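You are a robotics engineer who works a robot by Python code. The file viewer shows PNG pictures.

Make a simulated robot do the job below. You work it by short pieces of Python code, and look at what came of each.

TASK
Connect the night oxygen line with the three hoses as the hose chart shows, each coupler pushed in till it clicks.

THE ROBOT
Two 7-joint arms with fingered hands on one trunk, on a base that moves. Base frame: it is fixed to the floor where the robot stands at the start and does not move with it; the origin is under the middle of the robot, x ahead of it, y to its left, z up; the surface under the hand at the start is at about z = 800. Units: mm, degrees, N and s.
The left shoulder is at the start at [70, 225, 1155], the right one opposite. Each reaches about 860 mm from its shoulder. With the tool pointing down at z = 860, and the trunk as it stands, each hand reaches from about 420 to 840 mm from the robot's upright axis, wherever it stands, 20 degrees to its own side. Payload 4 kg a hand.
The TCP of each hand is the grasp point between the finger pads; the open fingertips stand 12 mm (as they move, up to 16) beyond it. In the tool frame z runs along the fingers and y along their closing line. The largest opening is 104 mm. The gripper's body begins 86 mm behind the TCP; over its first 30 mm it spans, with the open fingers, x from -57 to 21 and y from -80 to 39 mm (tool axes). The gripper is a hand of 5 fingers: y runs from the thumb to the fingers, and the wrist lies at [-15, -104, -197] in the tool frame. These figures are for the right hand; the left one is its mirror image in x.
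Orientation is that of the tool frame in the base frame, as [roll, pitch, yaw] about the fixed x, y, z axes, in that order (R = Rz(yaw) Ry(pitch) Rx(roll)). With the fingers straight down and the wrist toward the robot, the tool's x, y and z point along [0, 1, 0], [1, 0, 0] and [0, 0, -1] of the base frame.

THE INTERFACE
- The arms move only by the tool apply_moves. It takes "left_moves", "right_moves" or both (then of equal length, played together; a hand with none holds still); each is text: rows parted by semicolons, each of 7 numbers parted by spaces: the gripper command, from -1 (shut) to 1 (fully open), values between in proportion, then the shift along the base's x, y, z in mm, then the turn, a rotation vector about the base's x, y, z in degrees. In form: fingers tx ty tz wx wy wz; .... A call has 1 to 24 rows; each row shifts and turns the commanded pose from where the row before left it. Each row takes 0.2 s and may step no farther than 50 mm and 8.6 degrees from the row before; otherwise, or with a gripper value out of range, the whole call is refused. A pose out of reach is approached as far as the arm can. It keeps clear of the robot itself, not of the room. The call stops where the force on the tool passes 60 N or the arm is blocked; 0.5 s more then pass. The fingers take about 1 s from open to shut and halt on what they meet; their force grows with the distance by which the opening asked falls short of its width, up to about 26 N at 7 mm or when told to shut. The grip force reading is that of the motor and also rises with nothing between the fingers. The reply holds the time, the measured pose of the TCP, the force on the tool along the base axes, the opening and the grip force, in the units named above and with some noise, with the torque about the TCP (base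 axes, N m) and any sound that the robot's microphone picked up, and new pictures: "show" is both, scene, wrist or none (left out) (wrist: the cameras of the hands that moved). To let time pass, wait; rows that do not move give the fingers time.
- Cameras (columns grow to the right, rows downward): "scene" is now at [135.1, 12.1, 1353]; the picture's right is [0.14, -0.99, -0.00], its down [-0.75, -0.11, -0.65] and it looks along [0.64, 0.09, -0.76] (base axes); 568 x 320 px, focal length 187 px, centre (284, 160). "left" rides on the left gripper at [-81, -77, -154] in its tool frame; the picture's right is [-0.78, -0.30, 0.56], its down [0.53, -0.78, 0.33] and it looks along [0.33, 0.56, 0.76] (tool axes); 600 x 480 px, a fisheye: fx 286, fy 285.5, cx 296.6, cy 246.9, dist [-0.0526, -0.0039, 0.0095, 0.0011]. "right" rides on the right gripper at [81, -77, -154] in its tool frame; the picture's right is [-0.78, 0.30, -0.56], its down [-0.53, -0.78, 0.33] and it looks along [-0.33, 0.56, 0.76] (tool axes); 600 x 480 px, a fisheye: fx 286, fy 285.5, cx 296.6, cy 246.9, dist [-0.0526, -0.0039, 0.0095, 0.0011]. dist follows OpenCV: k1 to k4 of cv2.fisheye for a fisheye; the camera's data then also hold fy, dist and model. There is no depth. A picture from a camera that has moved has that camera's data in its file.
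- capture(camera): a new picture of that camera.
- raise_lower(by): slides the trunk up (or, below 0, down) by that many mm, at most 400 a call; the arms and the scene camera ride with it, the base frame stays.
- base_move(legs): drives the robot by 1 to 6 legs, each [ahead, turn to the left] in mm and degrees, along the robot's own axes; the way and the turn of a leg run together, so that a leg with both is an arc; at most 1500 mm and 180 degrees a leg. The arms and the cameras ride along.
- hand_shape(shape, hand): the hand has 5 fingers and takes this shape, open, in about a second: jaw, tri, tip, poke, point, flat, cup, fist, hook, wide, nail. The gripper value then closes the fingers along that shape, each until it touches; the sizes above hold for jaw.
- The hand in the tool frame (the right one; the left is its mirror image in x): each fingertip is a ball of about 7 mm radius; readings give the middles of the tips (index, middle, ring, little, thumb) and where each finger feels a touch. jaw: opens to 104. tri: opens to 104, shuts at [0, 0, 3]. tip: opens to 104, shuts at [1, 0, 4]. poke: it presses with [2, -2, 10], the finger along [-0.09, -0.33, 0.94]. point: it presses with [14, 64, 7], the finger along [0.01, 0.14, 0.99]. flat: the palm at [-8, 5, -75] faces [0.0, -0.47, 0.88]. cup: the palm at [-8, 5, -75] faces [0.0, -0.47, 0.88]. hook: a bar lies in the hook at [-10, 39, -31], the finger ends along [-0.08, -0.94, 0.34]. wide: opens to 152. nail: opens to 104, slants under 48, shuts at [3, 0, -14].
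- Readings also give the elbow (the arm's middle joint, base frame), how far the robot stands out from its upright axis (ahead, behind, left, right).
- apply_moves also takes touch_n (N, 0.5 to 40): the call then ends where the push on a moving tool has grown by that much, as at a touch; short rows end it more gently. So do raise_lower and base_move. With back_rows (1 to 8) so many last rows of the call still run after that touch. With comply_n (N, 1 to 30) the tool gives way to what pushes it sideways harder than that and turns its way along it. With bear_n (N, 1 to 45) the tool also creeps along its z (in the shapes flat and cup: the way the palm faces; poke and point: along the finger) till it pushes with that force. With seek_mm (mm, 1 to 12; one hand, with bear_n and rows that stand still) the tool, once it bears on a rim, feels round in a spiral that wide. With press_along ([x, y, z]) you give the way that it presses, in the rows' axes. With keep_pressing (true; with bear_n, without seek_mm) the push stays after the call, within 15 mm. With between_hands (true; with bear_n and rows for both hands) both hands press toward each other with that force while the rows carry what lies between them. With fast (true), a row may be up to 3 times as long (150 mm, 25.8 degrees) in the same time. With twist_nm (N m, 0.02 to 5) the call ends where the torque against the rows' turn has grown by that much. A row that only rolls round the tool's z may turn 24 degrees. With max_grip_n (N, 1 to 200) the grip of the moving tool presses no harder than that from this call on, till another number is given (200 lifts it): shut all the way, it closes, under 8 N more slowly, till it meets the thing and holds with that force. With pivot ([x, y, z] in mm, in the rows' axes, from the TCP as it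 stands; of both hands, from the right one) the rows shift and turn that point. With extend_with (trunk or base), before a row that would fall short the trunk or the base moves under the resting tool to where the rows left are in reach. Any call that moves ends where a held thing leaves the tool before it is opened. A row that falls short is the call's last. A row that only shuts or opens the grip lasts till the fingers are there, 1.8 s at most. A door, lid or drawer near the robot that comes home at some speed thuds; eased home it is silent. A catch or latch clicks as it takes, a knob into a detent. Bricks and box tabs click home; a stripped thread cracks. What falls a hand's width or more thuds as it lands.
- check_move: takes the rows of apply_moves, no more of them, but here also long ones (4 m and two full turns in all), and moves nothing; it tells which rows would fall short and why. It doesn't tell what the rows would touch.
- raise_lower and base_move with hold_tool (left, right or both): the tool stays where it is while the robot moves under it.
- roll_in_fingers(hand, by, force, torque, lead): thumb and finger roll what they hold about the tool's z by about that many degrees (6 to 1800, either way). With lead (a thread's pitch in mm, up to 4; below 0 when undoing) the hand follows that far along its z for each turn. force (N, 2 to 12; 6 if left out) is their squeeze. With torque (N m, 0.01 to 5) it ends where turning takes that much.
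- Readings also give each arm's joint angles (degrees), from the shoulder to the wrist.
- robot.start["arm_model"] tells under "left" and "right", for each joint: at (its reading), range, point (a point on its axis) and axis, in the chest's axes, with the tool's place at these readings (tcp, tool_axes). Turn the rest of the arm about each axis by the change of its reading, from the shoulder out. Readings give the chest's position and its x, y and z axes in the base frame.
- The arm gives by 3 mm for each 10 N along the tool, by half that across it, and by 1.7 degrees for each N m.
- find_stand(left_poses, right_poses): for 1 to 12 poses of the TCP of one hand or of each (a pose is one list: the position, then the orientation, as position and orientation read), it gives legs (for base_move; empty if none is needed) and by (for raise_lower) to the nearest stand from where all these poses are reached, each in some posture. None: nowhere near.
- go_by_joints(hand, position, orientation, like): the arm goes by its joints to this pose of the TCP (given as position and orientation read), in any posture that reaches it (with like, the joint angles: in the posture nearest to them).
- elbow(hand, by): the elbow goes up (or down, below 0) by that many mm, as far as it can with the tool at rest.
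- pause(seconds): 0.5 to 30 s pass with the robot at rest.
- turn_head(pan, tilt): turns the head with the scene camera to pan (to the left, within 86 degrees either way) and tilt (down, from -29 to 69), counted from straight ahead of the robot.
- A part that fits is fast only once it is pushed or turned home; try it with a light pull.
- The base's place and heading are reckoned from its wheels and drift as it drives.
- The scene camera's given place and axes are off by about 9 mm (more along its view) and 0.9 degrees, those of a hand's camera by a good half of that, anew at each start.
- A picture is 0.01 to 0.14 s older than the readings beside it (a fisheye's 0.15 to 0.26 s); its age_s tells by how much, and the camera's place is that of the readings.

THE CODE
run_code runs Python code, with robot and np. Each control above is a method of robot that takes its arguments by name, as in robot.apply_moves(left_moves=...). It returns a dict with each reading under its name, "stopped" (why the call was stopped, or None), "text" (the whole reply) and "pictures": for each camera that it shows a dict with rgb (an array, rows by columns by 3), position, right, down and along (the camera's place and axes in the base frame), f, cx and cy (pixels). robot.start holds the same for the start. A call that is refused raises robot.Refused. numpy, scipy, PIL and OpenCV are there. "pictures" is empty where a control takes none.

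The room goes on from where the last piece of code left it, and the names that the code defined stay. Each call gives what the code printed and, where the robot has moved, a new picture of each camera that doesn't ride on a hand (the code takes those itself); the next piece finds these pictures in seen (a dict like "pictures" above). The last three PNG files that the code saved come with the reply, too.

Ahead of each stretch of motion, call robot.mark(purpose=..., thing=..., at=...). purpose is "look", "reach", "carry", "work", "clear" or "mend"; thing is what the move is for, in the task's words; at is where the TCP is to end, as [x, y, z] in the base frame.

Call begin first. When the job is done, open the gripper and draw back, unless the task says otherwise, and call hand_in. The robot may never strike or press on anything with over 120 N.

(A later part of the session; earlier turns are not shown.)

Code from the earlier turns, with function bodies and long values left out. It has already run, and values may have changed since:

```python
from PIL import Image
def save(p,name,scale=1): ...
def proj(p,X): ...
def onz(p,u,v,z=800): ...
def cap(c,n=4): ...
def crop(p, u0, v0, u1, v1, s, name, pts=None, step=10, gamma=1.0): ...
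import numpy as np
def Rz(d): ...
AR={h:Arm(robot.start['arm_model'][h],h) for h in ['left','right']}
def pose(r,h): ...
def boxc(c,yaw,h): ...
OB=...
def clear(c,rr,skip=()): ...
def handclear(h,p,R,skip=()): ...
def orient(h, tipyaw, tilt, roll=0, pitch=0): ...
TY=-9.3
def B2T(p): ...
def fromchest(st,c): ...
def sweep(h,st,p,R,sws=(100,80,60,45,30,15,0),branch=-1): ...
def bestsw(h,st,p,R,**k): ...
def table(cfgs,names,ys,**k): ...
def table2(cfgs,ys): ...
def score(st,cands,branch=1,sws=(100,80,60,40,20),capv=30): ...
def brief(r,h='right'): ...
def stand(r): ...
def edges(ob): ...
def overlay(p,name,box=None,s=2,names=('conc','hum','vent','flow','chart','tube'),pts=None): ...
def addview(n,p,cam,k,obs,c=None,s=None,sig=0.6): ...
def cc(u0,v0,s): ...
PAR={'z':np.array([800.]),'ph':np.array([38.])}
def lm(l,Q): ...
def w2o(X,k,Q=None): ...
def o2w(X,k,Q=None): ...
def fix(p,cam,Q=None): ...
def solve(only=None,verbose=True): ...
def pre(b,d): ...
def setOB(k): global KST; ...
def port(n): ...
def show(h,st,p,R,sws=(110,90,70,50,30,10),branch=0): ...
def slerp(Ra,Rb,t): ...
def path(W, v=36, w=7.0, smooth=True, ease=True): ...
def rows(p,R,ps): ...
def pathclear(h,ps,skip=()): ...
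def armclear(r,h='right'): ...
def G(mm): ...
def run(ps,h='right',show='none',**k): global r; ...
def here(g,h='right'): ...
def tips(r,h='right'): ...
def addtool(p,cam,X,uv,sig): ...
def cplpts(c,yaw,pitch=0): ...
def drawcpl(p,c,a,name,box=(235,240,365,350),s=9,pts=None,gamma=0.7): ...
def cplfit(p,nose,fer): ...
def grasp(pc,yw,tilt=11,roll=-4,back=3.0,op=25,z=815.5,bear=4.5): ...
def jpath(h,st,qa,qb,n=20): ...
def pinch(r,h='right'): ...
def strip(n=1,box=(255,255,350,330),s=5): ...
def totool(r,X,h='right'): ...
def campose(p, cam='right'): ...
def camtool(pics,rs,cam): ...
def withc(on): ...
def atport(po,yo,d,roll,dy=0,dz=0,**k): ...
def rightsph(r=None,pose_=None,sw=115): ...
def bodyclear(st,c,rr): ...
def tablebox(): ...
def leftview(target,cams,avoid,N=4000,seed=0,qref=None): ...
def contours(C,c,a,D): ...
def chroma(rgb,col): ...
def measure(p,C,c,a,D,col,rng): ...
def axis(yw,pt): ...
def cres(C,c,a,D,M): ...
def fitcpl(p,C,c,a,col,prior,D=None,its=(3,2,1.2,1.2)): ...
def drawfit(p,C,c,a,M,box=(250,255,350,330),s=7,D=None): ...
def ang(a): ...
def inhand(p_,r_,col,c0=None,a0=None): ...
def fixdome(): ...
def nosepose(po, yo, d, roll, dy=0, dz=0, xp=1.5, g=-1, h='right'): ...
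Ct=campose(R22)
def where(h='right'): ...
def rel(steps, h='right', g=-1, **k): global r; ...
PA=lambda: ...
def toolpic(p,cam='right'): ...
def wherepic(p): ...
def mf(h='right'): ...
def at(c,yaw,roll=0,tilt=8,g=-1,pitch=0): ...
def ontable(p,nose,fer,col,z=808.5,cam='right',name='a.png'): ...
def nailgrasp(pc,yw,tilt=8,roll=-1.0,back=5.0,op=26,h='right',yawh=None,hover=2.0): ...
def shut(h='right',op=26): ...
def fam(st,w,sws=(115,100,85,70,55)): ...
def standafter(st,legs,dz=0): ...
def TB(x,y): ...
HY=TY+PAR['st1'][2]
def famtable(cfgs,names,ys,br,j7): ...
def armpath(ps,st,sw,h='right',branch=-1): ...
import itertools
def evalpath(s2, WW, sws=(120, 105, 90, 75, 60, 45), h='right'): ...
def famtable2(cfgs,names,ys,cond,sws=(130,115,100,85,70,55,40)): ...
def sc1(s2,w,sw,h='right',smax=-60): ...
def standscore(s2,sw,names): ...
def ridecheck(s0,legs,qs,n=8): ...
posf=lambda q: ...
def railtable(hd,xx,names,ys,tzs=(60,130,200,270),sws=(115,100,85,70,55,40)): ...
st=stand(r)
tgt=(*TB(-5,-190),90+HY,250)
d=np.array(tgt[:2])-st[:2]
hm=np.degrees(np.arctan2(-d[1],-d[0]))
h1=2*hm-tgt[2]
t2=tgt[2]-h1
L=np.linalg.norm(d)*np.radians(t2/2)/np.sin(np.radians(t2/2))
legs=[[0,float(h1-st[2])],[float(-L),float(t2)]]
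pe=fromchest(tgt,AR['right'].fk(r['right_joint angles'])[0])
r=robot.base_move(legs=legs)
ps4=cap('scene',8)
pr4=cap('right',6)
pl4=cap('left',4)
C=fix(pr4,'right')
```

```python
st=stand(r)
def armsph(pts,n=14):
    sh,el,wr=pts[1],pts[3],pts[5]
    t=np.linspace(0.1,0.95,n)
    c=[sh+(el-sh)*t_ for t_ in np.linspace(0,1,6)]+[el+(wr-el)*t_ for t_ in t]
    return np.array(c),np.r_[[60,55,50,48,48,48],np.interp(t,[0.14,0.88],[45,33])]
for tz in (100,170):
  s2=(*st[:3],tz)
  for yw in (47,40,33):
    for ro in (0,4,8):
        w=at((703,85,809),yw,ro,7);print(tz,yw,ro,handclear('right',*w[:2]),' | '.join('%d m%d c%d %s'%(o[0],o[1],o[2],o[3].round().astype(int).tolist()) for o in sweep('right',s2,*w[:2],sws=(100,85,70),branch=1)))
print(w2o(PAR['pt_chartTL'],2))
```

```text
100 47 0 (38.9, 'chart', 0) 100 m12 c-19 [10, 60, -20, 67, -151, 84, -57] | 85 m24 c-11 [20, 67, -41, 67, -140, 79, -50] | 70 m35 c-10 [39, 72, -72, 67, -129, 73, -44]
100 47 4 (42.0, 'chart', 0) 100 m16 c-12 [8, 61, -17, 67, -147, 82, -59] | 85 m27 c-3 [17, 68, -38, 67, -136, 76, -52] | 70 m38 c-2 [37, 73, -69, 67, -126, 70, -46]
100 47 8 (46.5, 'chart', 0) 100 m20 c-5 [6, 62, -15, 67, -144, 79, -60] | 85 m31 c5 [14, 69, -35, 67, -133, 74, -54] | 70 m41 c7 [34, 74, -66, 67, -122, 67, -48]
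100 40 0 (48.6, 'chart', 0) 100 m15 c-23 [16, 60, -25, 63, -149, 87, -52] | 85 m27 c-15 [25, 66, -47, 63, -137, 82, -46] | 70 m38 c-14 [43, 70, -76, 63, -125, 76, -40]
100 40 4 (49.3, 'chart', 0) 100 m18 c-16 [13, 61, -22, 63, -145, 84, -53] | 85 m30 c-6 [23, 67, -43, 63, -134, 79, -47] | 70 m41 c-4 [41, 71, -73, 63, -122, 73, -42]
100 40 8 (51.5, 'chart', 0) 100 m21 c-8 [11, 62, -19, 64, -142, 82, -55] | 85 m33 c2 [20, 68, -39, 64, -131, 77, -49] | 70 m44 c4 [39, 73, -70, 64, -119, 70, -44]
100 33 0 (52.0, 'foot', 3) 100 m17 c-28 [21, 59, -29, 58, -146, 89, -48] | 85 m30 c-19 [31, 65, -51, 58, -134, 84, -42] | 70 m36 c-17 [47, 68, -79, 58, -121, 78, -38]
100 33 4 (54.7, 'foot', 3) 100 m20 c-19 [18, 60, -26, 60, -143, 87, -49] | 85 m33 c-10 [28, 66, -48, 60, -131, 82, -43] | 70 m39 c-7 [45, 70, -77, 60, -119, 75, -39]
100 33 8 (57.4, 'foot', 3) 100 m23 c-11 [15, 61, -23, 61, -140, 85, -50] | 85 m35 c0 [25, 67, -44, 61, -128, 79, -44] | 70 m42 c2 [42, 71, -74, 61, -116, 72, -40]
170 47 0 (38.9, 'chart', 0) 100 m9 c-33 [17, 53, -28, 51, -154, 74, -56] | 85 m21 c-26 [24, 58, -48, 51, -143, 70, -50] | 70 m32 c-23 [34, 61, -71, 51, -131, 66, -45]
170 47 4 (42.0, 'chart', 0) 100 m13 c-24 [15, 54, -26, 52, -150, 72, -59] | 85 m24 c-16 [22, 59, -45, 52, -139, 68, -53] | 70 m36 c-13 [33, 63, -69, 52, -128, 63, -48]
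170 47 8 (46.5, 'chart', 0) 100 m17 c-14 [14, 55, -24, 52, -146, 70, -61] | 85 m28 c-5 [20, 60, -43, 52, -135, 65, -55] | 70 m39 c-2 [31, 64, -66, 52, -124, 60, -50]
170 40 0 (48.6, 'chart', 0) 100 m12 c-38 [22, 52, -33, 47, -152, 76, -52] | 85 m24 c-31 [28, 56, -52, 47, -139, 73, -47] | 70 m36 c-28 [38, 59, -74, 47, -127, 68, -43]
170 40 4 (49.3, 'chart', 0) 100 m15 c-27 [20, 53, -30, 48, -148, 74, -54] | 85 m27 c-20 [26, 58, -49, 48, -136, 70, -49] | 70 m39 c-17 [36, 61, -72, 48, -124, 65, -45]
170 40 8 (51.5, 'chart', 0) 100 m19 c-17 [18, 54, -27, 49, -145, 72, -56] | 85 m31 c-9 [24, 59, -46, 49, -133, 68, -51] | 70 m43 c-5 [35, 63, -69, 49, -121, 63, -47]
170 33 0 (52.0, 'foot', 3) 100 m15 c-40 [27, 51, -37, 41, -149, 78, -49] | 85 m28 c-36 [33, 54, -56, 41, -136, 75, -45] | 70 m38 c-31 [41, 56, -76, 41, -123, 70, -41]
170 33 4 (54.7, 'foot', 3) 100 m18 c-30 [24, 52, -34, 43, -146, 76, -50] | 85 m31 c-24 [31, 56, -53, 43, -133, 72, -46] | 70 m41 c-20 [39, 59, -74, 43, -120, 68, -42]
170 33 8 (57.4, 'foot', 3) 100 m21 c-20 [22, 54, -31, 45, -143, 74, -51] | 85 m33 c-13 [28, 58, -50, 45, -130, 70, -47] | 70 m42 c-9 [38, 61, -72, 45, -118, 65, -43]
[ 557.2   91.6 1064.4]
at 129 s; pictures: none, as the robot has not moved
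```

```python
res=[]
for dd,tz,yw,ro,ti in itertools.product((-120,-60,0,60,120),(-40,10,60),(40,47,56),(2,6,10),(3,7)):
    s2=(*standafter(st,[[dd,0]])[:3],tz);w=at((703,85,809),yw,ro,ti)
    o=sweep('right',s2,*w[:2],sws=(85,70,55,40),branch=1)
    if o:
        b=max(o,key=lambda a:min(a[1],a[2]));res.append((ro,ti,min(b[1],b[2]),dd,tz,yw,b[0],round(b[1]),b[2],b[3].round().astype(int).tolist()))
for ro in (2,6,10):
    for ti in (3,7):
        for a in sorted([a for a in res if a[:2]==(ro,ti)],key=lambda a:-a[2])[:4]: print(a)
        for a in sorted([a for a in res if a[:2]==(ro,ti) and a[3]==0],key=lambda a:-a[2])[:2]: print('   here',a)
```

```text
(2, 3, 8.5, 60, -40, 56, 70, 36, 8.5, [64, 97, -89, 93, -122, 79, -57])
(2, 3, 6.6, 0, 10, 56, 70, 38, 6.6, [59, 83, -87, 79, -123, 77, -56])
(2, 3, 6.4, 120, -40, 56, 70, 37, 6.4, [77, 106, -103, 101, -126, 78, -58])
(2, 3, 6.2, 60, -40, 47, 70, 31, 6.2, [53, 94, -77, 90, -119, 84, -50])
   here (2, 3, 6.6, 0, 10, 56, 70, 38, 6.6, [59, 83, -87, 79, -123, 77, -56])
   here (2, 3, 4.6, 0, -40, 56, 70, 8, 4.6, [115, 86, -139, 83, -119, 80, -58])
(2, 7, 9.1, 60, -40, 56, 70, 38, 9.1, [69, 98, -95, 96, -125, 77, -53])
(2, 7, 7.768738368482616, 60, 10, 56, 70, 8, 8.1, [110, 97, -139, 92, -130, 74, -51])
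(2, 7, 7.7, 0, 10, 56, 70, 38, 7.7, [50, 85, -78, 82, -126, 74, -52])
(2, 7, 7.1, 60, -40, 47, 70, 33, 7.1, [63, 96, -88, 93, -122, 82, -46])
   here (2, 7, 7.7, 0, 10, 56, 70, 38, 7.7, [50, 85, -78, 82, -126, 74, -52])
   here (2, 7, 6.4, 0, -40, 56, 70, 19, 6.4, [-47, 93, 23, 86, -122, 78, -53])
(6, 3, 14.7, 0, 10, 56, 70, 41, 14.7, [59, 84, -86, 78, -119, 74, -59])
(6, 3, 12.5, 60, 60, 56, 70, 38, 12.5, [-24, 82, -7, 83, -126, 70, -56])
(6, 3, 12.4, 60, 10, 40, 70, 35, 12.4, [-27, 87, 0, 83, -116, 80, -46])
(6, 3, 12.4, 120, 10, 56, 70, 24, 12.4, [94, 105, -123, 96, -126, 72, -59])
   here (6, 3, 14.7, 0, 10, 56, 70, 41, 14.7, [59, 84, -86, 78, -119, 74, -59])
   here (6, 3, 11.4, 0, 10, 47, 70, 37, 11.4, [65, 82, -92, 75, -116, 78, -53])
(6, 7, 15.5, 0, 10, 56, 70, 42, 15.5, [46, 86, -73, 81, -122, 71, -54])
(6, 7, 14.895272615101987, 60, 10, 56, 70, 15, 15.3, [104, 97, -132, 91, -126, 71, -54])
(6, 7, 12.3, 60, 60, 56, 70, 31, 12.3, [-35, 81, 4, 85, -130, 67, -52])
(6, 7, 11.9, 120, -40, 56, 70, 38, 11.9, [77, 109, -103, 102, -124, 72, -57])
   here (6, 7, 15.5, 0, 10, 56, 70, 42, 15.5, [46, 86, -73, 81, -122, 71, -54])
   here (6, 7, 11.6, 0, 60, 56, 85, 29, 11.6, [4, 74, -23, 76, -135, 75, -60])
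(10, 3, 23.2, 0, 10, 56, 70, 43, 23.2, [57, 85, -83, 77, -115, 72, -62])
(10, 3, 21.6, 60, 60, 56, 70, 35, 21.6, [-31, 82, 1, 82, -122, 67, -60])
(10, 3, 20.9, 60, 10, 56, 55, 50, 20.9, [5, 97, -44, 87, -110, 61, -56])
(10, 3, 20.6, 120, 10, 56, 70, 27, 20.6, [92, 106, -120, 94, -122, 69, -62])
   here (10, 3, 23.2, 0, 10, 56, 70, 43, 23.2, [57, 85, -83, 77, -115, 72, -62])
   here (10, 3, 20.0, 0, 10, 47, 70, 40, 20.0, [64, 83, -91, 74, -112, 75, -55])
(10, 7, 23.7, 0, 10, 56, 70, 46, 23.7, [39, 87, -66, 80, -117, 69, -57])
(10, 7, 21.2, 60, 60, 56, 70, 25, 21.2, [-41, 81, 11, 84, -125, 65, -56])
(10, 7, 20.4, 0, 60, 56, 70, 43, 20.4, [27, 81, -57, 75, -121, 65, -57])
(10, 7, 20.2, 60, 10, 56, 55, 49, 20.2, [18, 98, -57, 89, -113, 58, -51])
   here (10, 7, 23.7, 0, 10, 56, 70, 46, 23.7, [39, 87, -66, 80, -117, 69, -57])
   here (10, 7, 20.4, 0, 60, 56, 70, 43, 20.4, [27, 81, -57, 75, -121, 65, -57])
at 129 s; pictures: none, as the robot has not moved
```

```python
w=at((700,84,1085),52,10,7,G(27))
ps=path([here(G(30)),w],v=30,w=7.5)
for o in armpath(ps,st,95,branch=1): print(o)
p,R=pose(r,'right');print(robot.check_move(right_moves=rows(p,R,ps))['text'])
robot.mark(purpose='reach',thing='yellow hose coupler',at=at((703,85,809),52,10,7)[0].tolist())
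run(ps);brief(r);print(armclear(r))
s2=(*stand(r)[:3],60);w2=at((700,84,895),52,10,7)
show('right',s2,*w2[:2],sws=(105,95,85,78,70),branch=1)
```

```text
(0, [602.0, 127.0, 1147.0], (90.5, 'chart'), [(15, 234.6, [127.0, 107.0, -132.0, 115.0, -141.0, 74.0, -106.0])])
(1, [613.0, 122.0, 1138.0], (85.0, 'chart'), [(17, 229.1, [-49.0, 73.0, 44.0, 113.0, -141.0, 76.0, -101.0])])
(2, [622.0, 117.0, 1130.0], (81.5, 'chart'), [(20, 223.4, [-46.0, 74.0, 41.0, 111.0, -141.0, 78.0, -96.0])])
(3, [632.0, 113.0, 1123.0], (79.7, 'chart'), [(23, 217.5, [-43.0, 74.0, 37.0, 108.0, -141.0, 80.0, -91.0])])
(4, [643.0, 108.0, 1114.0], (79.6, 'chart'), [(24, 211.3, [-39.0, 75.0, 33.0, 105.0, -140.0, 82.0, -86.0])])
(5, [653.0, 104.0, 1106.0], (80.5, 'chart'), [(25, 206.1, [-34.0, 75.0, 28.0, 101.0, -139.0, 83.0, -81.0])])
(6, [664.0, 99.0, 1098.0], (83.7, 'chart'), [(27, 200.7, [-30.0, 75.0, 24.0, 98.0, -137.0, 85.0, -77.0])])
(7, [674.0, 95.0, 1090.0], (88.6, 'chart'), [(28, 196.5, [-25.0, 75.0, 19.0, 94.0, -136.0, 86.0, -73.0])])
(8, [684.0, 91.0, 1082.0], (95.2, 'chart'), [(28, 192.9, [-20.0, 76.0, 14.0, 90.0, -134.0, 87.0, -69.0])])
(9, [694.0, 86.0, 1074.0], (104.1, 'chart'), [(27, 190.1, [-14.0, 76.0, 8.0, 85.0, -132.0, 88.0, -65.0])])
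(10, [699.0, 84.0, 1070.0], (107.6, 'chart'), [(27, 189.5, [-11.0, 76.0, 6.0, 83.0, -131.0, 88.0, -64.0])])
every row is in reach
right fingertips at the last pose, as now bent (base frame): [[719.0, 71.0, 1080.0], [695.0, 72.0, 1117.0], [682.0, 59.0, 1122.0], [674.0, 49.0, 1128.0], [684.0, 98.0, 1089.0]]
t 131.4 stopped: None
 pos [700.8, 85.1, 1071.1] ori [-169.6, -7.0, 50.5] F [-0.1, -0.4, 0.0] T [-0.02, 0.0, 0.01] w 28.6 gf 0.1
 q [-8.9, 71.2, 9.2, 82.7, -135.7, 91.0, -67.2] elbow [506.1, -186.9, 1299.5] base [-34.8, -182.5, 81.2] chest [-37.8, -182.6, 1404.2]
 | right_fingertips: [[2.1, 21.1, -13.5], [-8.4, -3.0, -48.6], [-24.9, -7.5, -54.7], [-36.4, -7.6, -61.3], [2.6, -22.5, -15.3]]
 | right joints allow a turn about the tool's z of: [80.0, -90.0]
('arm', (188.5, 'chart', 19), 'hand', (110.0, 'chart', 14), 'swivel', 102, 'margin', 24)
   sw 105 margin 22 clear 8.8 [  -8.   69.   10.   83. -138.   93.  -69.]
   sw 95 margin 27 clear 25.9 [ -11.   76.    6.   83. -131.   88.  -64.]
   sw 85 margin 33 clear 27.0 [ -12.   82.   -1.   83. -124.   82.  -60.]
   sw 78 margin 37 clear 27.7 [  -8.   87.  -10.   83. -119.   78.  -57.]
   sw 70 margin 20 clear 28.4 [ -46.   92.   22.   83. -114.   73.  -55.]
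at 131 s; pictures: scene
```

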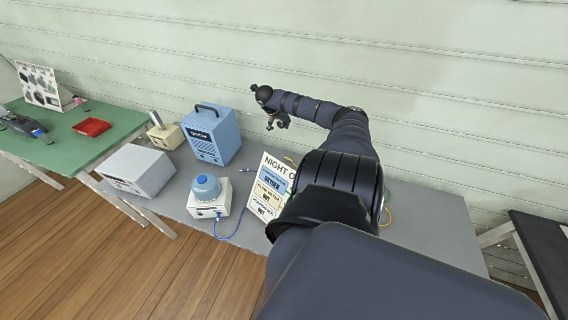

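```python
r=robot.elbow(hand='right',by=82);brief(r);print(armclear(r))
st=stand(r);q=np.array(r['right_joint angles']);dz=60-st[3]
pts=AR['right'].fk(q)[2];c,rr=armsph(pts);cl=clear(fromchest((*st[:3],60),c),rr);print(dz,cl)
if cl[0]>20:
    r=robot.raise_lower(by=float(dz));brief(r);print(armclear(r))
    pr5=cap('right',5);save(pr5,'b.png',2)
```

```text
t 132.5 stopped: None
 pos [700.4, 85.0, 1071.1] ori [-169.6, -7.0, 50.6] F [-1.1, -0.5, -0.1] T [0.01, 0.0, 0.01] w 28.6 gf 0.0
 q [-10.7, 86.4, -7.4, 83.0, -119.2, 78.3, -57.2] elbow [524.8, -183.5, 1379.9] base [-34.8, -182.5, 81.2] chest [-37.9, -182.4, 1403.7]
 | right_fingertips: [[2.1, 21.1, -13.5], [-8.4, -3.0, -48.6], [-24.9, -7.5, -54.7], [-36.4, -7.6, -61.3], [2.6, -22.5, -15.3]]
('arm', (191.8, 'chart', 19), 'hand', (109.6, 'chart', 14), 'swivel', 78, 'margin', 37)
-188.70000000000005 (28.7, 'chart', 19)
t 135.4 stopped: None
 pos [701.4, 83.9, 880.8] ori [-169.6, -7.0, 50.6] F [0.6, -0.4, -0.4] T [0.01, 0.02, -0.01] w 28.6 gf 0.1
 q [-10.1, 86.2, -8.0, 82.8, -119.3, 78.2, -57.4] elbow [521.8, -182.7, 1189.9] base [-34.8, -182.5, 81.2] chest [-37.8, -182.2, 1217.3]
 | right_fingertips: [[2.1, 21.1, -13.5], [-8.4, -3.0, -48.6], [-24.9, -7.5, -54.7], [-36.4, -7.6, -61.3], [2.6, -22.5, -15.3]]
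('arm', (29.7, 'chart', 19), 'hand', (33.4, 'chart', 0), 'swivel', 78, 'margin', 37)
at 135 s; pictures: scene, b.png
```

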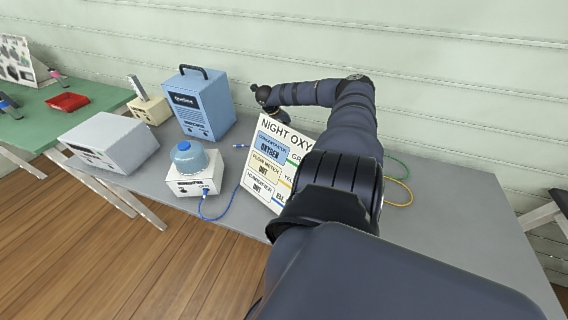

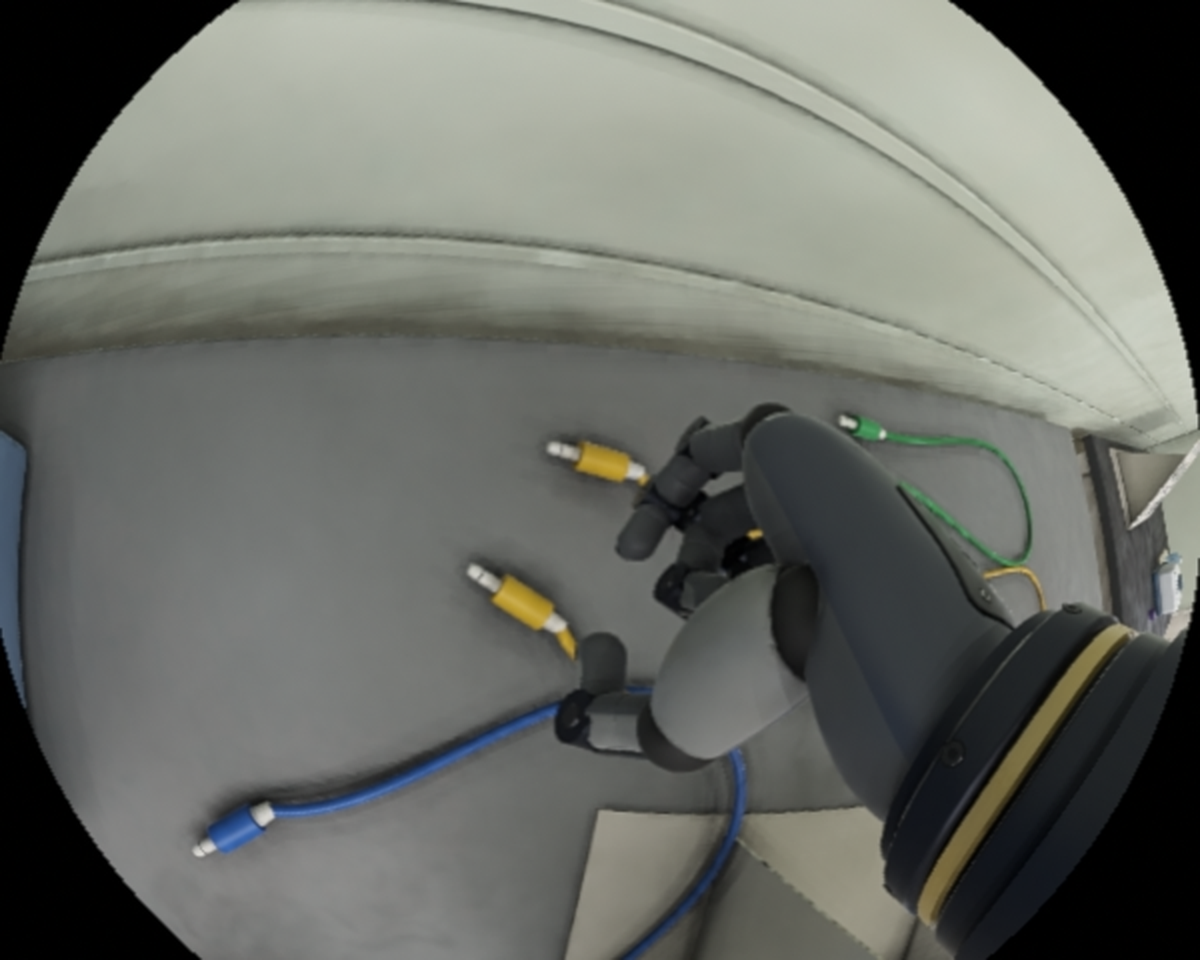

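```python
cy2,yy2=ontable(pr5,(474/2,571/2),(560/2,627/2),'yellow',z=808.0,name='c.png')
cy1,yy1=ontable(pr5,(553/2,448/2),(640/2,472/2),'yellow',z=808.0,name='a.png')
C=fix(pr5,'right')
for uv in [(30,355),(350,337),(600,345),(850,373),(1000,405)]:
    X=onz(C,uv[0]/2,uv[1]/2,802);print(X,B2T(o2w(X,2)))
st=stand(r)
for ro in (7,10):
  for yw in (47,52):
    w=at((cy2[0]-3,cy2[1]-3.6,809),yw,ro,7);print(yw,ro,handclear('right',*w[:2]));show('right',st,*w[:2],sws=(85,78,70),branch=1)
```

```text
coupler [708.9  90.1 808. ] [45.7 -0. ] 0.3 82 | by size [708.8  91.2 812.3] 0.48
coupler [769.9  33.9 808. ] [66.3 -0. ] 0.32 83 | by size [770.2  33.4 806.8] 0.28
[875.9 353.9 802. ] [825.5 457. ]
[852.5 152.2 802. ] [825.8 254. ]
[840.1  13.4 802. ] [829.7 114.6]
[ 822.7 -207.5  802. ] [ 838.2 -106.8]
[ 792.9 -527.6  802. ] [ 846.  -428.1]
47 7 (48.1, 'chart', 0)
   sw 85 margin 33 clear 9.1 [  14.   73.  -32.   71. -131.   78.  -54.]
   sw 78 margin 38 clear 10.0 [  23.   76.  -47.   71. -126.   75.  -51.]
   sw 70 margin 43 clear 9.8 [  41.   78.  -71.   71. -121.   71.  -48.]
52 7 (45.4, 'chart', 0)
   sw 85 margin 31 clear 11.5 [   9.   73.  -28.   73. -133.   76.  -58.]
   sw 78 margin 36 clear 12.4 [  18.   77.  -42.   73. -128.   73.  -55.]
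   sw 70 margin 41 clear 12.1 [  36.   79.  -66.   73. -123.   69.  -52.]
47 10 (51.9, 'chart', 0)
   sw 85 margin 35 clear 15.0 [  11.   73.  -29.   71. -129.   76.  -55.]
   sw 78 margin 40 clear 16.4 [  20.   77.  -44.   71. -124.   73.  -53.]
   sw 70 margin 46 clear 16.7 [  38.   79.  -68.   71. -118.   69.  -50.]
52 10 (50.3, 'chart', 0)
   sw 85 margin 34 clear 17.3 [   7.   74.  -25.   72. -130.   74.  -60.]
   sw 78 margin 39 clear 18.8 [  15.   77.  -39.   72. -125.   71.  -57.]
   sw 70 margin 44 clear 19.0 [  33.   80.  -63.   72. -120.   67.  -54.]
at 135 s; pictures: c.png, a.png
```

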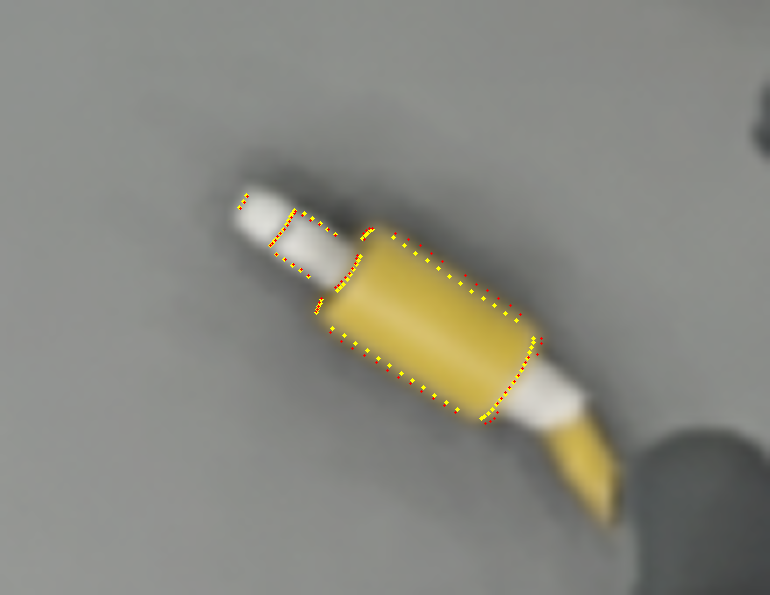

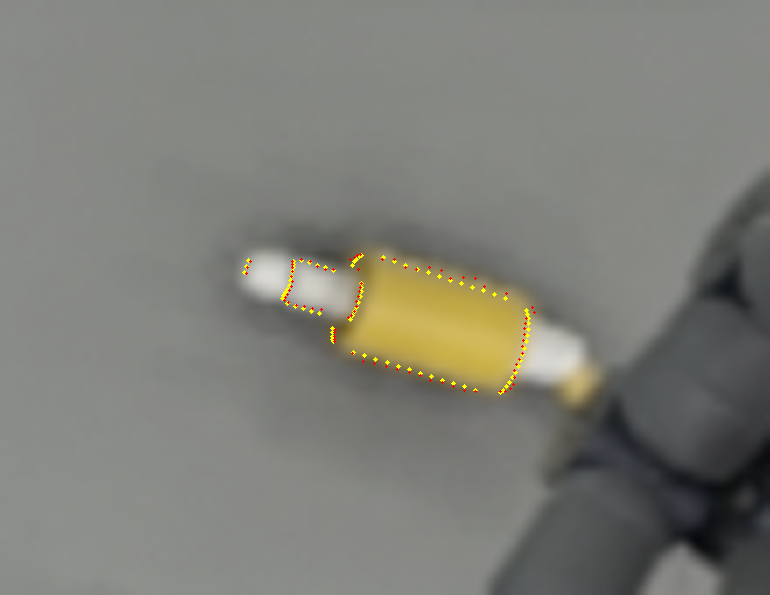

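```python
def setwall(k):
    dy=PAR['st%d'%k][2];OB['wall']=boxc(w2o((832/0.987+100,0,1200),k),-9.3+dy,(100,3000,1200))
setwall(2)
pc=np.array([708.9,90.3,808.5]);yw=45.7;a=Rz(yw)@[1,0,0];Rg=orient('right',49,8,7);pp=pinch(r)
c=pc-5*a+[0,0,4.5];pg=c-Rg@pp
ps=path([here(G(26)),(pg+[0,0,25],Rg,G(25))],v=22,w=5);run(ps);brief(r);print(armclear(r))
if not r['stopped'] and 'leant' not in r['text']:
    pr6=cap('right',4);cy2,yy2=ontable(pr6,*[tuple(x) for x in proj(fix(pr6,'right'),[pc+25.8*a,pc-18*a])],'yellow',z=808.0,name='c.png');save(pr6,'b.png',2)
```

```text
t 136.7 stopped: None
 pos [702.4, 87.4, 824.9] ori [-173.0, -7.9, 48.3] F [0.4, -0.5, -0.1] T [0.04, 0.01, -0.01] w 25.0 gf 0.0
 q [2.6, 73.3, -15.6, 77.5, -134.6, 82.3, -56.5] elbow [509.6, -172.4, 1119.2] base [-34.8, -182.5, 81.2] chest [-37.5, -181.9, 1217.3]
 | right_fingertips: [[3.3, 19.7, -13.4], [-9.2, -2.8, -46.8], [-24.9, -7.5, -54.7], [-36.0, -8.5, -61.5], [1.9, -21.6, -14.8]]
 | right joints allow a turn about the tool's z of: [70.0, -60.0]
('arm', (9.0, 'chart', 15), 'hand', (29.4, 'chart', 0), 'swivel', 90, 'margin', 29)
coupler [709.6  90.9 808. ] [44.6 -0.1] 0.18 80 | by size [709.5  91.3 809. ] 0.2
at 137 s; pictures: scene, c.png, b.png
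```

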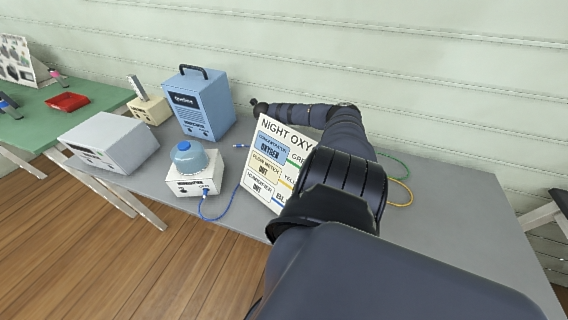

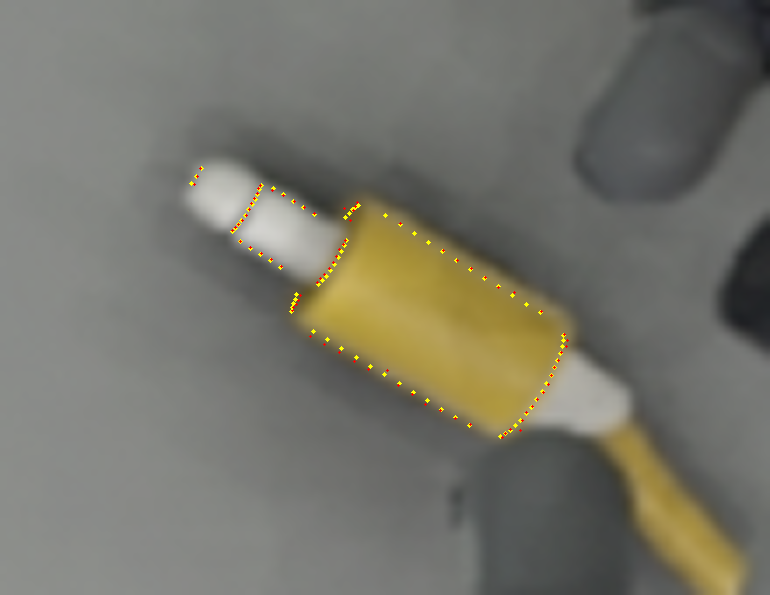

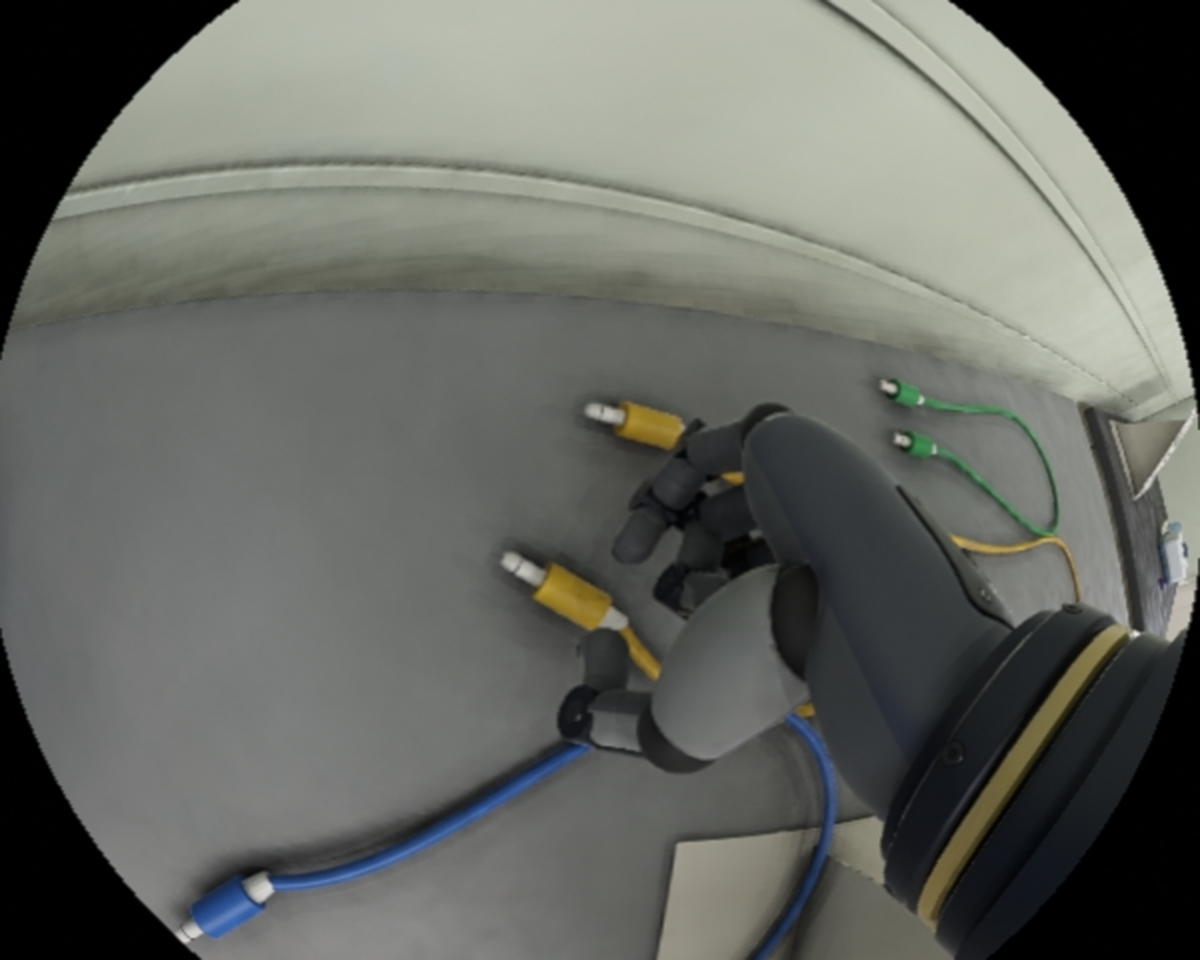

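```python
r=robot.elbow(hand='right',by=60);print(armclear(r),r['right_joint angles'])
pc=np.array([709.6,91.0,808.5]);yw=44.8
nailgrasp(pc,yw,tilt=8,roll=7,back=5,op=24,yawh=48,hover=4.5);brief(r);print(armclear(r))
pr7=cap('right',4);crop(pr7,235,240,365,350,8,'b.png')
```

```text
('arm', (9.2, 'chart', 17), 'hand', (29.6, 'chart', 0), 'swivel', 72, 'margin', 42) [35.5, 82.3, -62.2, 77.6, -122.3, 73.4, -49.2]
(32.5, 'chart', 0, 0)
off [ 0.3 -0.8 -2. ]
[0.1, 0.3, 4.0] [[721.8  73.5 806.5]
 [694.9  98.6 812.8]]
t 140.5 stopped: None
 pos [706.9, 87.3, 795.1] ori [-173.1, -8.0, 46.6] F [0.1, 0.3, 4.0] T [-0.04, -0.08, 0.0] w 24.5 gf 0.0
 q [38.6, 78.9, -68.5, 72.6, -122.2, 70.4, -47.4] elbow [520.3, -140.2, 1157.8] base [-34.8, -182.5, 81.2] chest [-38.0, -183.5, 1214.8]
 | right_mean force: [0.43, 0.05, 1.74]
 | right_fingertips: [[1.8, 18.8, -13.6], [-9.2, -2.8, -46.8], [-24.9, -7.5, -54.7], [-35.7, -9.0, -60.6], [2.4, -18.5, -15.4]]
 | right_touch: [[4.6, 22.0, -8.0], -, -, -, -]
 | right joints allow a turn about the tool's z of: [60.0, -70.0]
('arm', (10.0, 'chart', 14), 'hand', (46.5, 'chart', 0), 'swivel', 70, 'margin', 42)
at 141 s; pictures: scene, b.png
```

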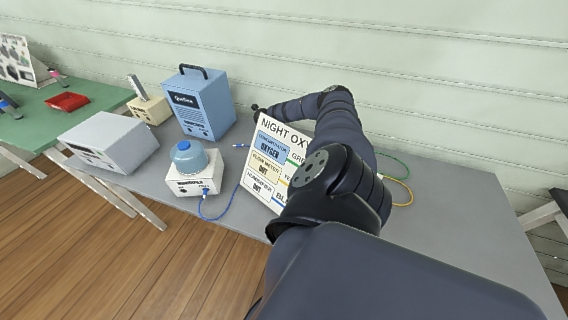

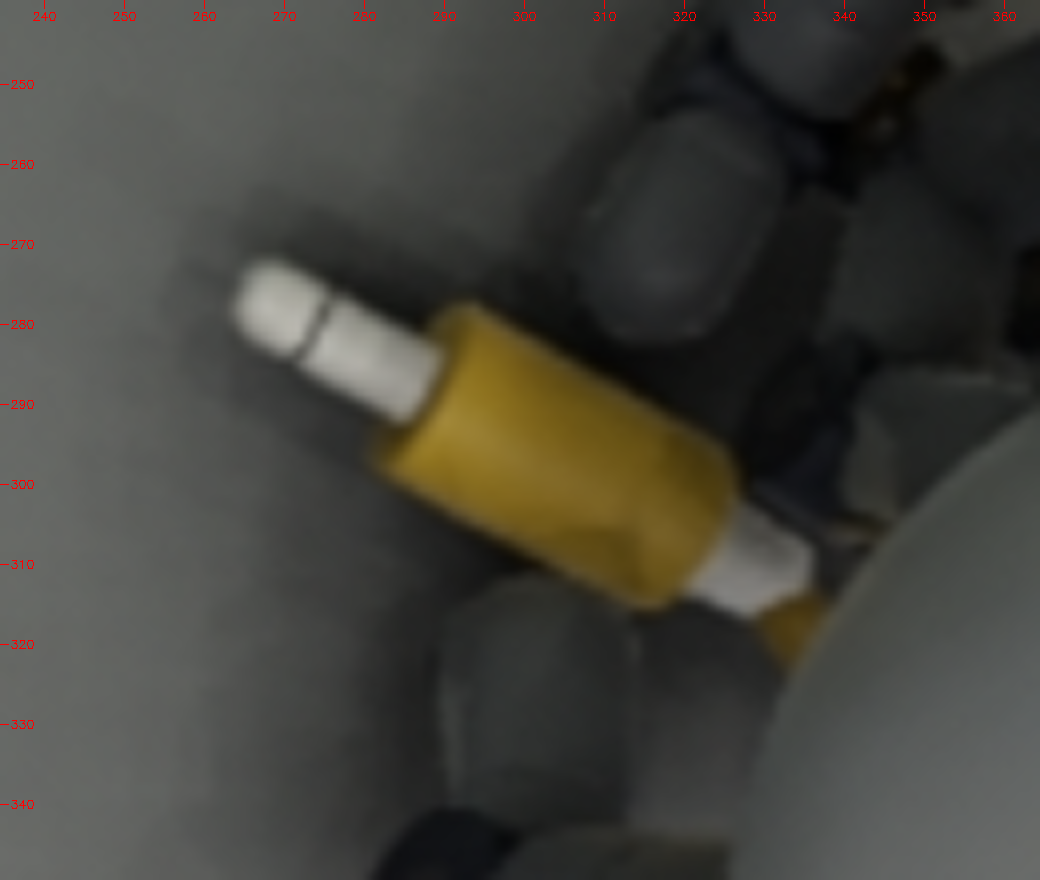

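```python
shut(op=24);print(armclear(r))
pr8=cap('right',5);c_,a_,M,e,n=inhand(pr8,r,'yellow');print(c_,ang(a_),e,n,'pinch',pinch(r))
Image.fromarray(drawfit(pr8,Ct,c_,a_,M,box=(245,250,355,335),s=9)).save('b.png')
```

```text
t 142.7 stopped: None
 pos [706.4, 87.4, 793.7] ori [-173.1, -8.0, 46.6] F [0.8, 0.7, 2.9] T [0.02, -0.01, 0.0] w 10.6 gf 5.9
 q [38.6, 78.7, -68.4, 72.4, -122.2, 70.4, -47.5] elbow [518.1, -140.1, 1153.1] base [-34.8, -182.5, 81.2] chest [-38.3, -183.6, 1214.8]
 | right_mean force: [0.46, -0.37, 2.74]
 | right_fingertips: [[2.8, 10.7, -13.8], [-8.6, -3.1, -57.2], [-25.3, -5.8, -62.8], [-35.3, -7.1, -68.6], [3.4, -13.6, -15.1]]
 | right_touch: [[4.0, 8.5, -12.3], -, -, -, [1.3, -8.1, -15.4]]
 | right joints allow a turn about the tool's z of: [60.0, -60.0]
[[716.   79.7 806.4]
 [698.6  96.2 810.6]]
('arm', (9.3, 'chart', 14), 'hand', (46.7, 'chart', 0), 'swivel', 70, 'margin', 42)
[  8.1  -1.3 -14.5] [-2.2  6.5] 0.1925233714683115 70 pinch [  3.1  -1.5 -14.4]
at 143 s; pictures: scene, b.png
```

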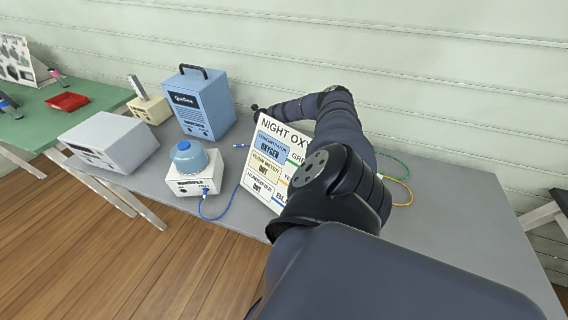

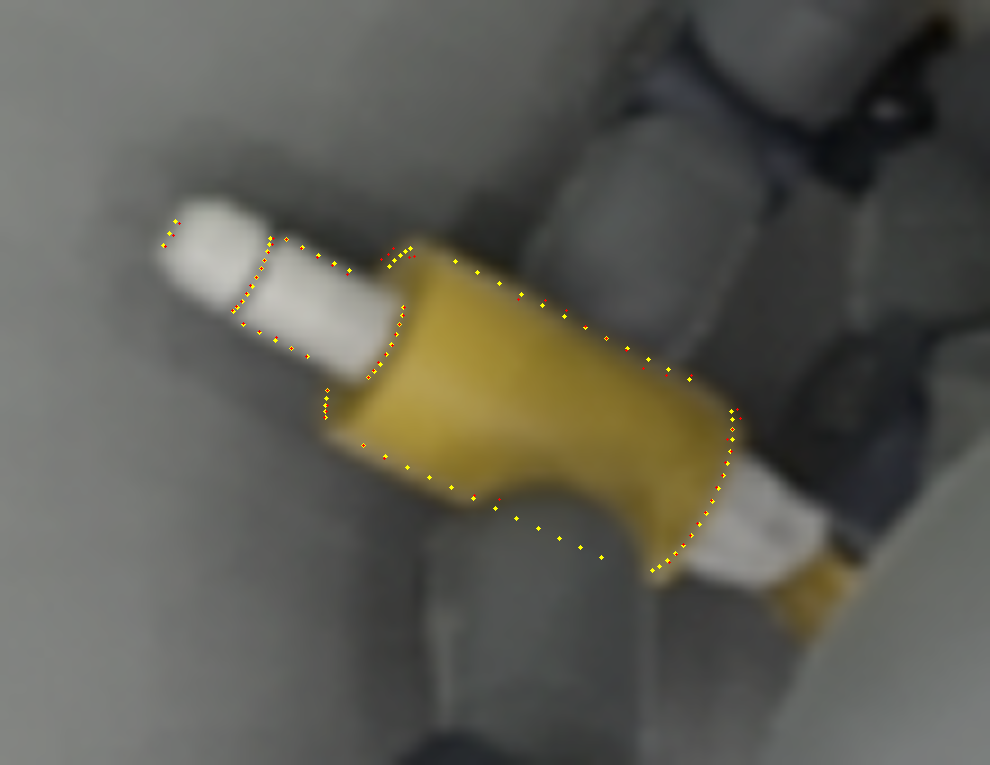

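```python
PP=pinch(r);AX=a_.copy();NOSE=c_+28.9*a_;print(NOSE,AX)
withc(True);st=stand(r)
po,yo=port('flowO');print(po,yo)
for ro in (-10,0,10,20,30,40,50):
    print(ro,[(d,handclear('right',*nosepose(po,yo,d,ro)[:2],skip=('vent',) if d<0 else ())) for d in (4,-16,-21)])
for L in (480,540,600):
  for tz in (130,190):
    s2=(*standafter(st,[[L,0]])[:3],tz)
    for ro in (0,38):
        w=nosepose(po,yo,0,ro);print(L,tz,ro,' | '.join('%d m%d c%d %s'%(o[0],o[1],o[2],o[3].round().astype(int).tolist()) for o in sweep('right',s2,*w[:2],sws=(100,85),branch=1)))
```

```text
[ 36.8  -2.4 -11.2] [ 1.  -0.   0.1]
[657.6 758.7 844.6] -6.298796176953988
-10 [(4, (5.6, 'flow', 20)), (-16, (-14.4, 'flow', 20)), (-21, (-19.4, 'flow', 20))]
0 [(4, (5.6, 'flow', 20)), (-16, (-14.4, 'flow', 20)), (-21, (-19.4, 'flow', 20))]
10 [(4, (-0.7, 'tube', 18)), (-16, (-20.7, 'tube', 18)), (-21, (-22.2, 'tube', 18))]
20 [(4, (-0.5, 'tube', 18)), (-16, (-20.5, 'tube', 18)), (-21, (-24.2, 'tube', 18))]
30 [(4, (5.6, 'flow', 20)), (-16, (-14.4, 'flow', 20)), (-21, (-19.4, 'flow', 20))]
40 [(4, (5.6, 'flow', 20)), (-16, (-14.4, 'flow', 20)), (-21, (-19.4, 'flow', 20))]
50 [(4, (5.6, 'flow', 20)), (-16, (-14.4, 'flow', 20)), (-21, (-19.4, 'flow', 20))]
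480 130 0 
480 130 38 100 m41 c51 [44, 52, -56, 61, -117, 74, 9] | 85 m48 c56 [56, 55, -78, 61, -105, 67, 12]
480 190 0 
480 190 38 100 m45 c74 [43, 45, -57, 50, -118, 67, 4] | 85 m47 c79 [51, 48, -76, 50, -106, 61, 7]
540 130 0 100 m13 c61 [60, 30, -68, 18, -119, 102, -11] | 85 m15 c62 [63, 31, -84, 18, -104, 100, -10]
540 130 38 100 m39 c35 [28, 59, -42, 78, -121, 76, 14] | 85 m47 c44 [44, 64, -68, 78, -111, 67, 18]
540 190 0 
540 190 38 100 m40 c55 [28, 53, -45, 68, -123, 69, 11] | 85 m51 c64 [39, 58, -67, 68, -113, 61, 15]
600 130 0 100 m6 c62 [46, 47, -58, 53, -117, 108, 4] | 85 m13 c64 [55, 50, -79, 53, -103, 102, 6]
600 130 38 100 m37 c27 [7, 62, -23, 90, -124, 77, 16] | 85 m47 c38 [23, 71, -48, 90, -115, 68, 21]
600 190 0 100 m15 c63 [46, 39, -60, 38, -121, 100, -2] | 85 m19 c64 [51, 41, -78, 38, -106, 95, 0]
600 190 38 100 m36 c47 [10, 57, -29, 81, -127, 70, 13] | 85 m45 c57 [22, 64, -52, 81, -119, 62, 19]
at 143 s; pictures: none, as the robot has not moved
```

```python
s2=(*st[:3],170)
W=[at((706,88,940),48,7,8),at((620,170,965),58,10,8),at((520,260,985),70,14,8)]
ps=path(W,v=36)
for sw in (100,80):
    for o in armpath(ps,s2,sw,branch=1): print(sw,o)
for sw in (100,85):
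    q=sweep('right',s2,*W[-1][:2],sws=(sw,),branch=1)[0][3]
    print(ridecheck(s2,[[520,0]],{'right':q,'left':np.array(r['left_joint angles'])},n=40), fromchest(standafter(s2,[[520,0]]),AR['right'].fk(q)[0]))
```

```text
100 (0, [692.0, 100.0, 929.0], (36.1, 'chart'), [(23, 49.5, [4.0, 67.0, -10.0, 77.0, -141.0, 87.0, -60.0])])
100 (1, [669.0, 121.0, 936.0], (27.9, 'chart'), [(24, 49.9, [7.0, 68.0, -14.0, 80.0, -140.0, 88.0, -59.0])])
100 (2, [646.0, 143.0, 942.0], (23.8, 'chart'), [(25, 57.5, [12.0, 68.0, -19.0, 83.0, -139.0, 89.0, -57.0])])
100 (3, [623.0, 165.0, 948.0], (28.7, 'chart'), [(25, 67.8, [18.0, 68.0, -25.0, 85.0, -138.0, 90.0, -56.0])])
100 (4, [600.0, 186.0, 954.0], (35.5, 'chart'), [(24, 78.0, [24.0, 67.0, -31.0, 87.0, -137.0, 91.0, -56.0])])
100 (5, [576.0, 208.0, 959.0], (41.4, 'chart'), [(23, 85.5, [30.0, 66.0, -38.0, 88.0, -135.0, 92.0, -55.0])])
100 (6, [552.0, 229.0, 963.0], (53.6, 'chart'), [(23, 91.5, [36.0, 65.0, -44.0, 89.0, -134.0, 92.0, -55.0])])
100 (7, [528.0, 250.0, 968.0], (49.5, 'dome'), [(23, 96.7, [42.0, 63.0, -51.0, 89.0, -133.0, 92.0, -54.0])])
100 (8, [518.0, 260.0, 970.0], (38.6, 'dome'), [(23, 98.7, [45.0, 62.0, -53.0, 89.0, -132.0, 92.0, -54.0])])
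80 (0, [692.0, 100.0, 929.0], (36.1, 'chart'), [(37, 52.6, [22.0, 78.0, -43.0, 77.0, -127.0, 77.0, -51.0])])
80 (1, [669.0, 121.0, 936.0], (27.9, 'chart'), [(37, 54.8, [30.0, 78.0, -52.0, 80.0, -126.0, 78.0, -50.0])])
80 (2, [646.0, 143.0, 942.0], (23.8, 'chart'), [(36, 64.5, [40.0, 78.0, -62.0, 83.0, -125.0, 79.0, -48.0])])
80 (3, [623.0, 165.0, 948.0], (28.7, 'chart'), [(35, 77.9, [50.0, 77.0, -71.0, 85.0, -124.0, 80.0, -47.0])])
80 (4, [600.0, 186.0, 954.0], (35.5, 'chart'), [(35, 92.5, [58.0, 75.0, -79.0, 87.0, -123.0, 80.0, -47.0])])
80 (5, [576.0, 208.0, 959.0], (41.4, 'chart'), [(35, 107.4, [65.0, 73.0, -85.0, 88.0, -122.0, 80.0, -46.0])])
80 (6, [552.0, 229.0, 963.0], (53.6, 'chart'), [(35, 122.0, [70.0, 71.0, -90.0, 89.0, -121.0, 80.0, -46.0])])
80 (7, [528.0, 250.0, 968.0], (49.5, 'dome'), [(35, 135.7, [74.0, 68.0, -94.0, 89.0, -119.0, 80.0, -46.0])])
80 (8, [518.0, 260.0, 970.0], (38.6, 'dome'), [(35, 141.3, [75.0, 66.0, -95.0, 89.0, -119.0, 80.0, -46.0])])
(19.8, 'conc') [596.5 773.8 970.4]
(19.8, 'conc') [596.5 773.8 970.4]
at 143 s; pictures: none, as the robot has not moved
```

```python
robot.mark(purpose='carry',thing='yellow hose coupler to flow meter OUT',at=nosepose(po,yo,4,38)[0].round().tolist())
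p,R=pose(r,'right')
run([(p+[0,0,6],R,-1),(p+[0.5,0.5,14],R,-1),(p+[2,2,26],R,-1)],max_grip_n=12);brief(r)
if r['right_width']>8 and not r['stopped']:
    r=robot.raise_lower(by=110);brief(r);print(armclear(r))
    pr9=cap('right',3);save(pr9,'b.png',2)
```

```text
t 143.7 stopped: None
 pos [706.4, 90.3, 819.8] ori [-173.1, -7.9, 46.7] F [0.6, 0.0, -0.4] T [0.02, -0.01, 0.0] w 8.9 gf 12.1
 q [40.1, 81.0, -67.2, 75.1, -121.5, 73.2, -48.5] elbow [522.8, -146.1, 1166.8] base [-34.8, -182.5, 81.2] chest [-37.8, -183.4, 1214.8]
 | right_fingertips: [[4.0, 11.1, -13.9], [-8.8, -1.9, -59.3], [-24.7, -4.1, -65.4], [-37.6, -5.9, -70.8], [2.2, -12.3, -16.5]]
 | right_touch: [[4.3, 7.2, -13.0], -, -, -, [3.2, -8.4, -14.1]]
 | right joints allow a turn about the tool's z of: [70.0, -70.0]
t 145.6 stopped: None
 pos [706.4, 89.8, 928.6] ori [-173.1, -7.9, 46.7] F [0.5, -1.3, -1.0] T [0.03, -0.03, 0.01] w 8.8 gf 11.8
 q [39.6, 81.0, -66.7, 75.0, -121.6, 73.2, -48.6] elbow [524.5, -146.3, 1277.5] base [-34.8, -182.5, 81.2] chest [-37.3, -181.6, 1325.5]
 | right_fingertips: [[4.0, 11.1, -13.9], [-8.8, -1.9, -59.3], [-24.7, -4.1, -65.4], [-37.6, -5.9, -70.8], [2.2, -12.3, -16.5]]
 | right_touch: [[4.2, 5.6, -13.5], -, -, -, [3.0, -7.8, -15.2]]
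('arm', (59.9, 'chart', 19), 'hand', (47.2, 'chart', 1), 'swivel', 72, 'margin', 42)
at 146 s; pictures: scene, b.png
```

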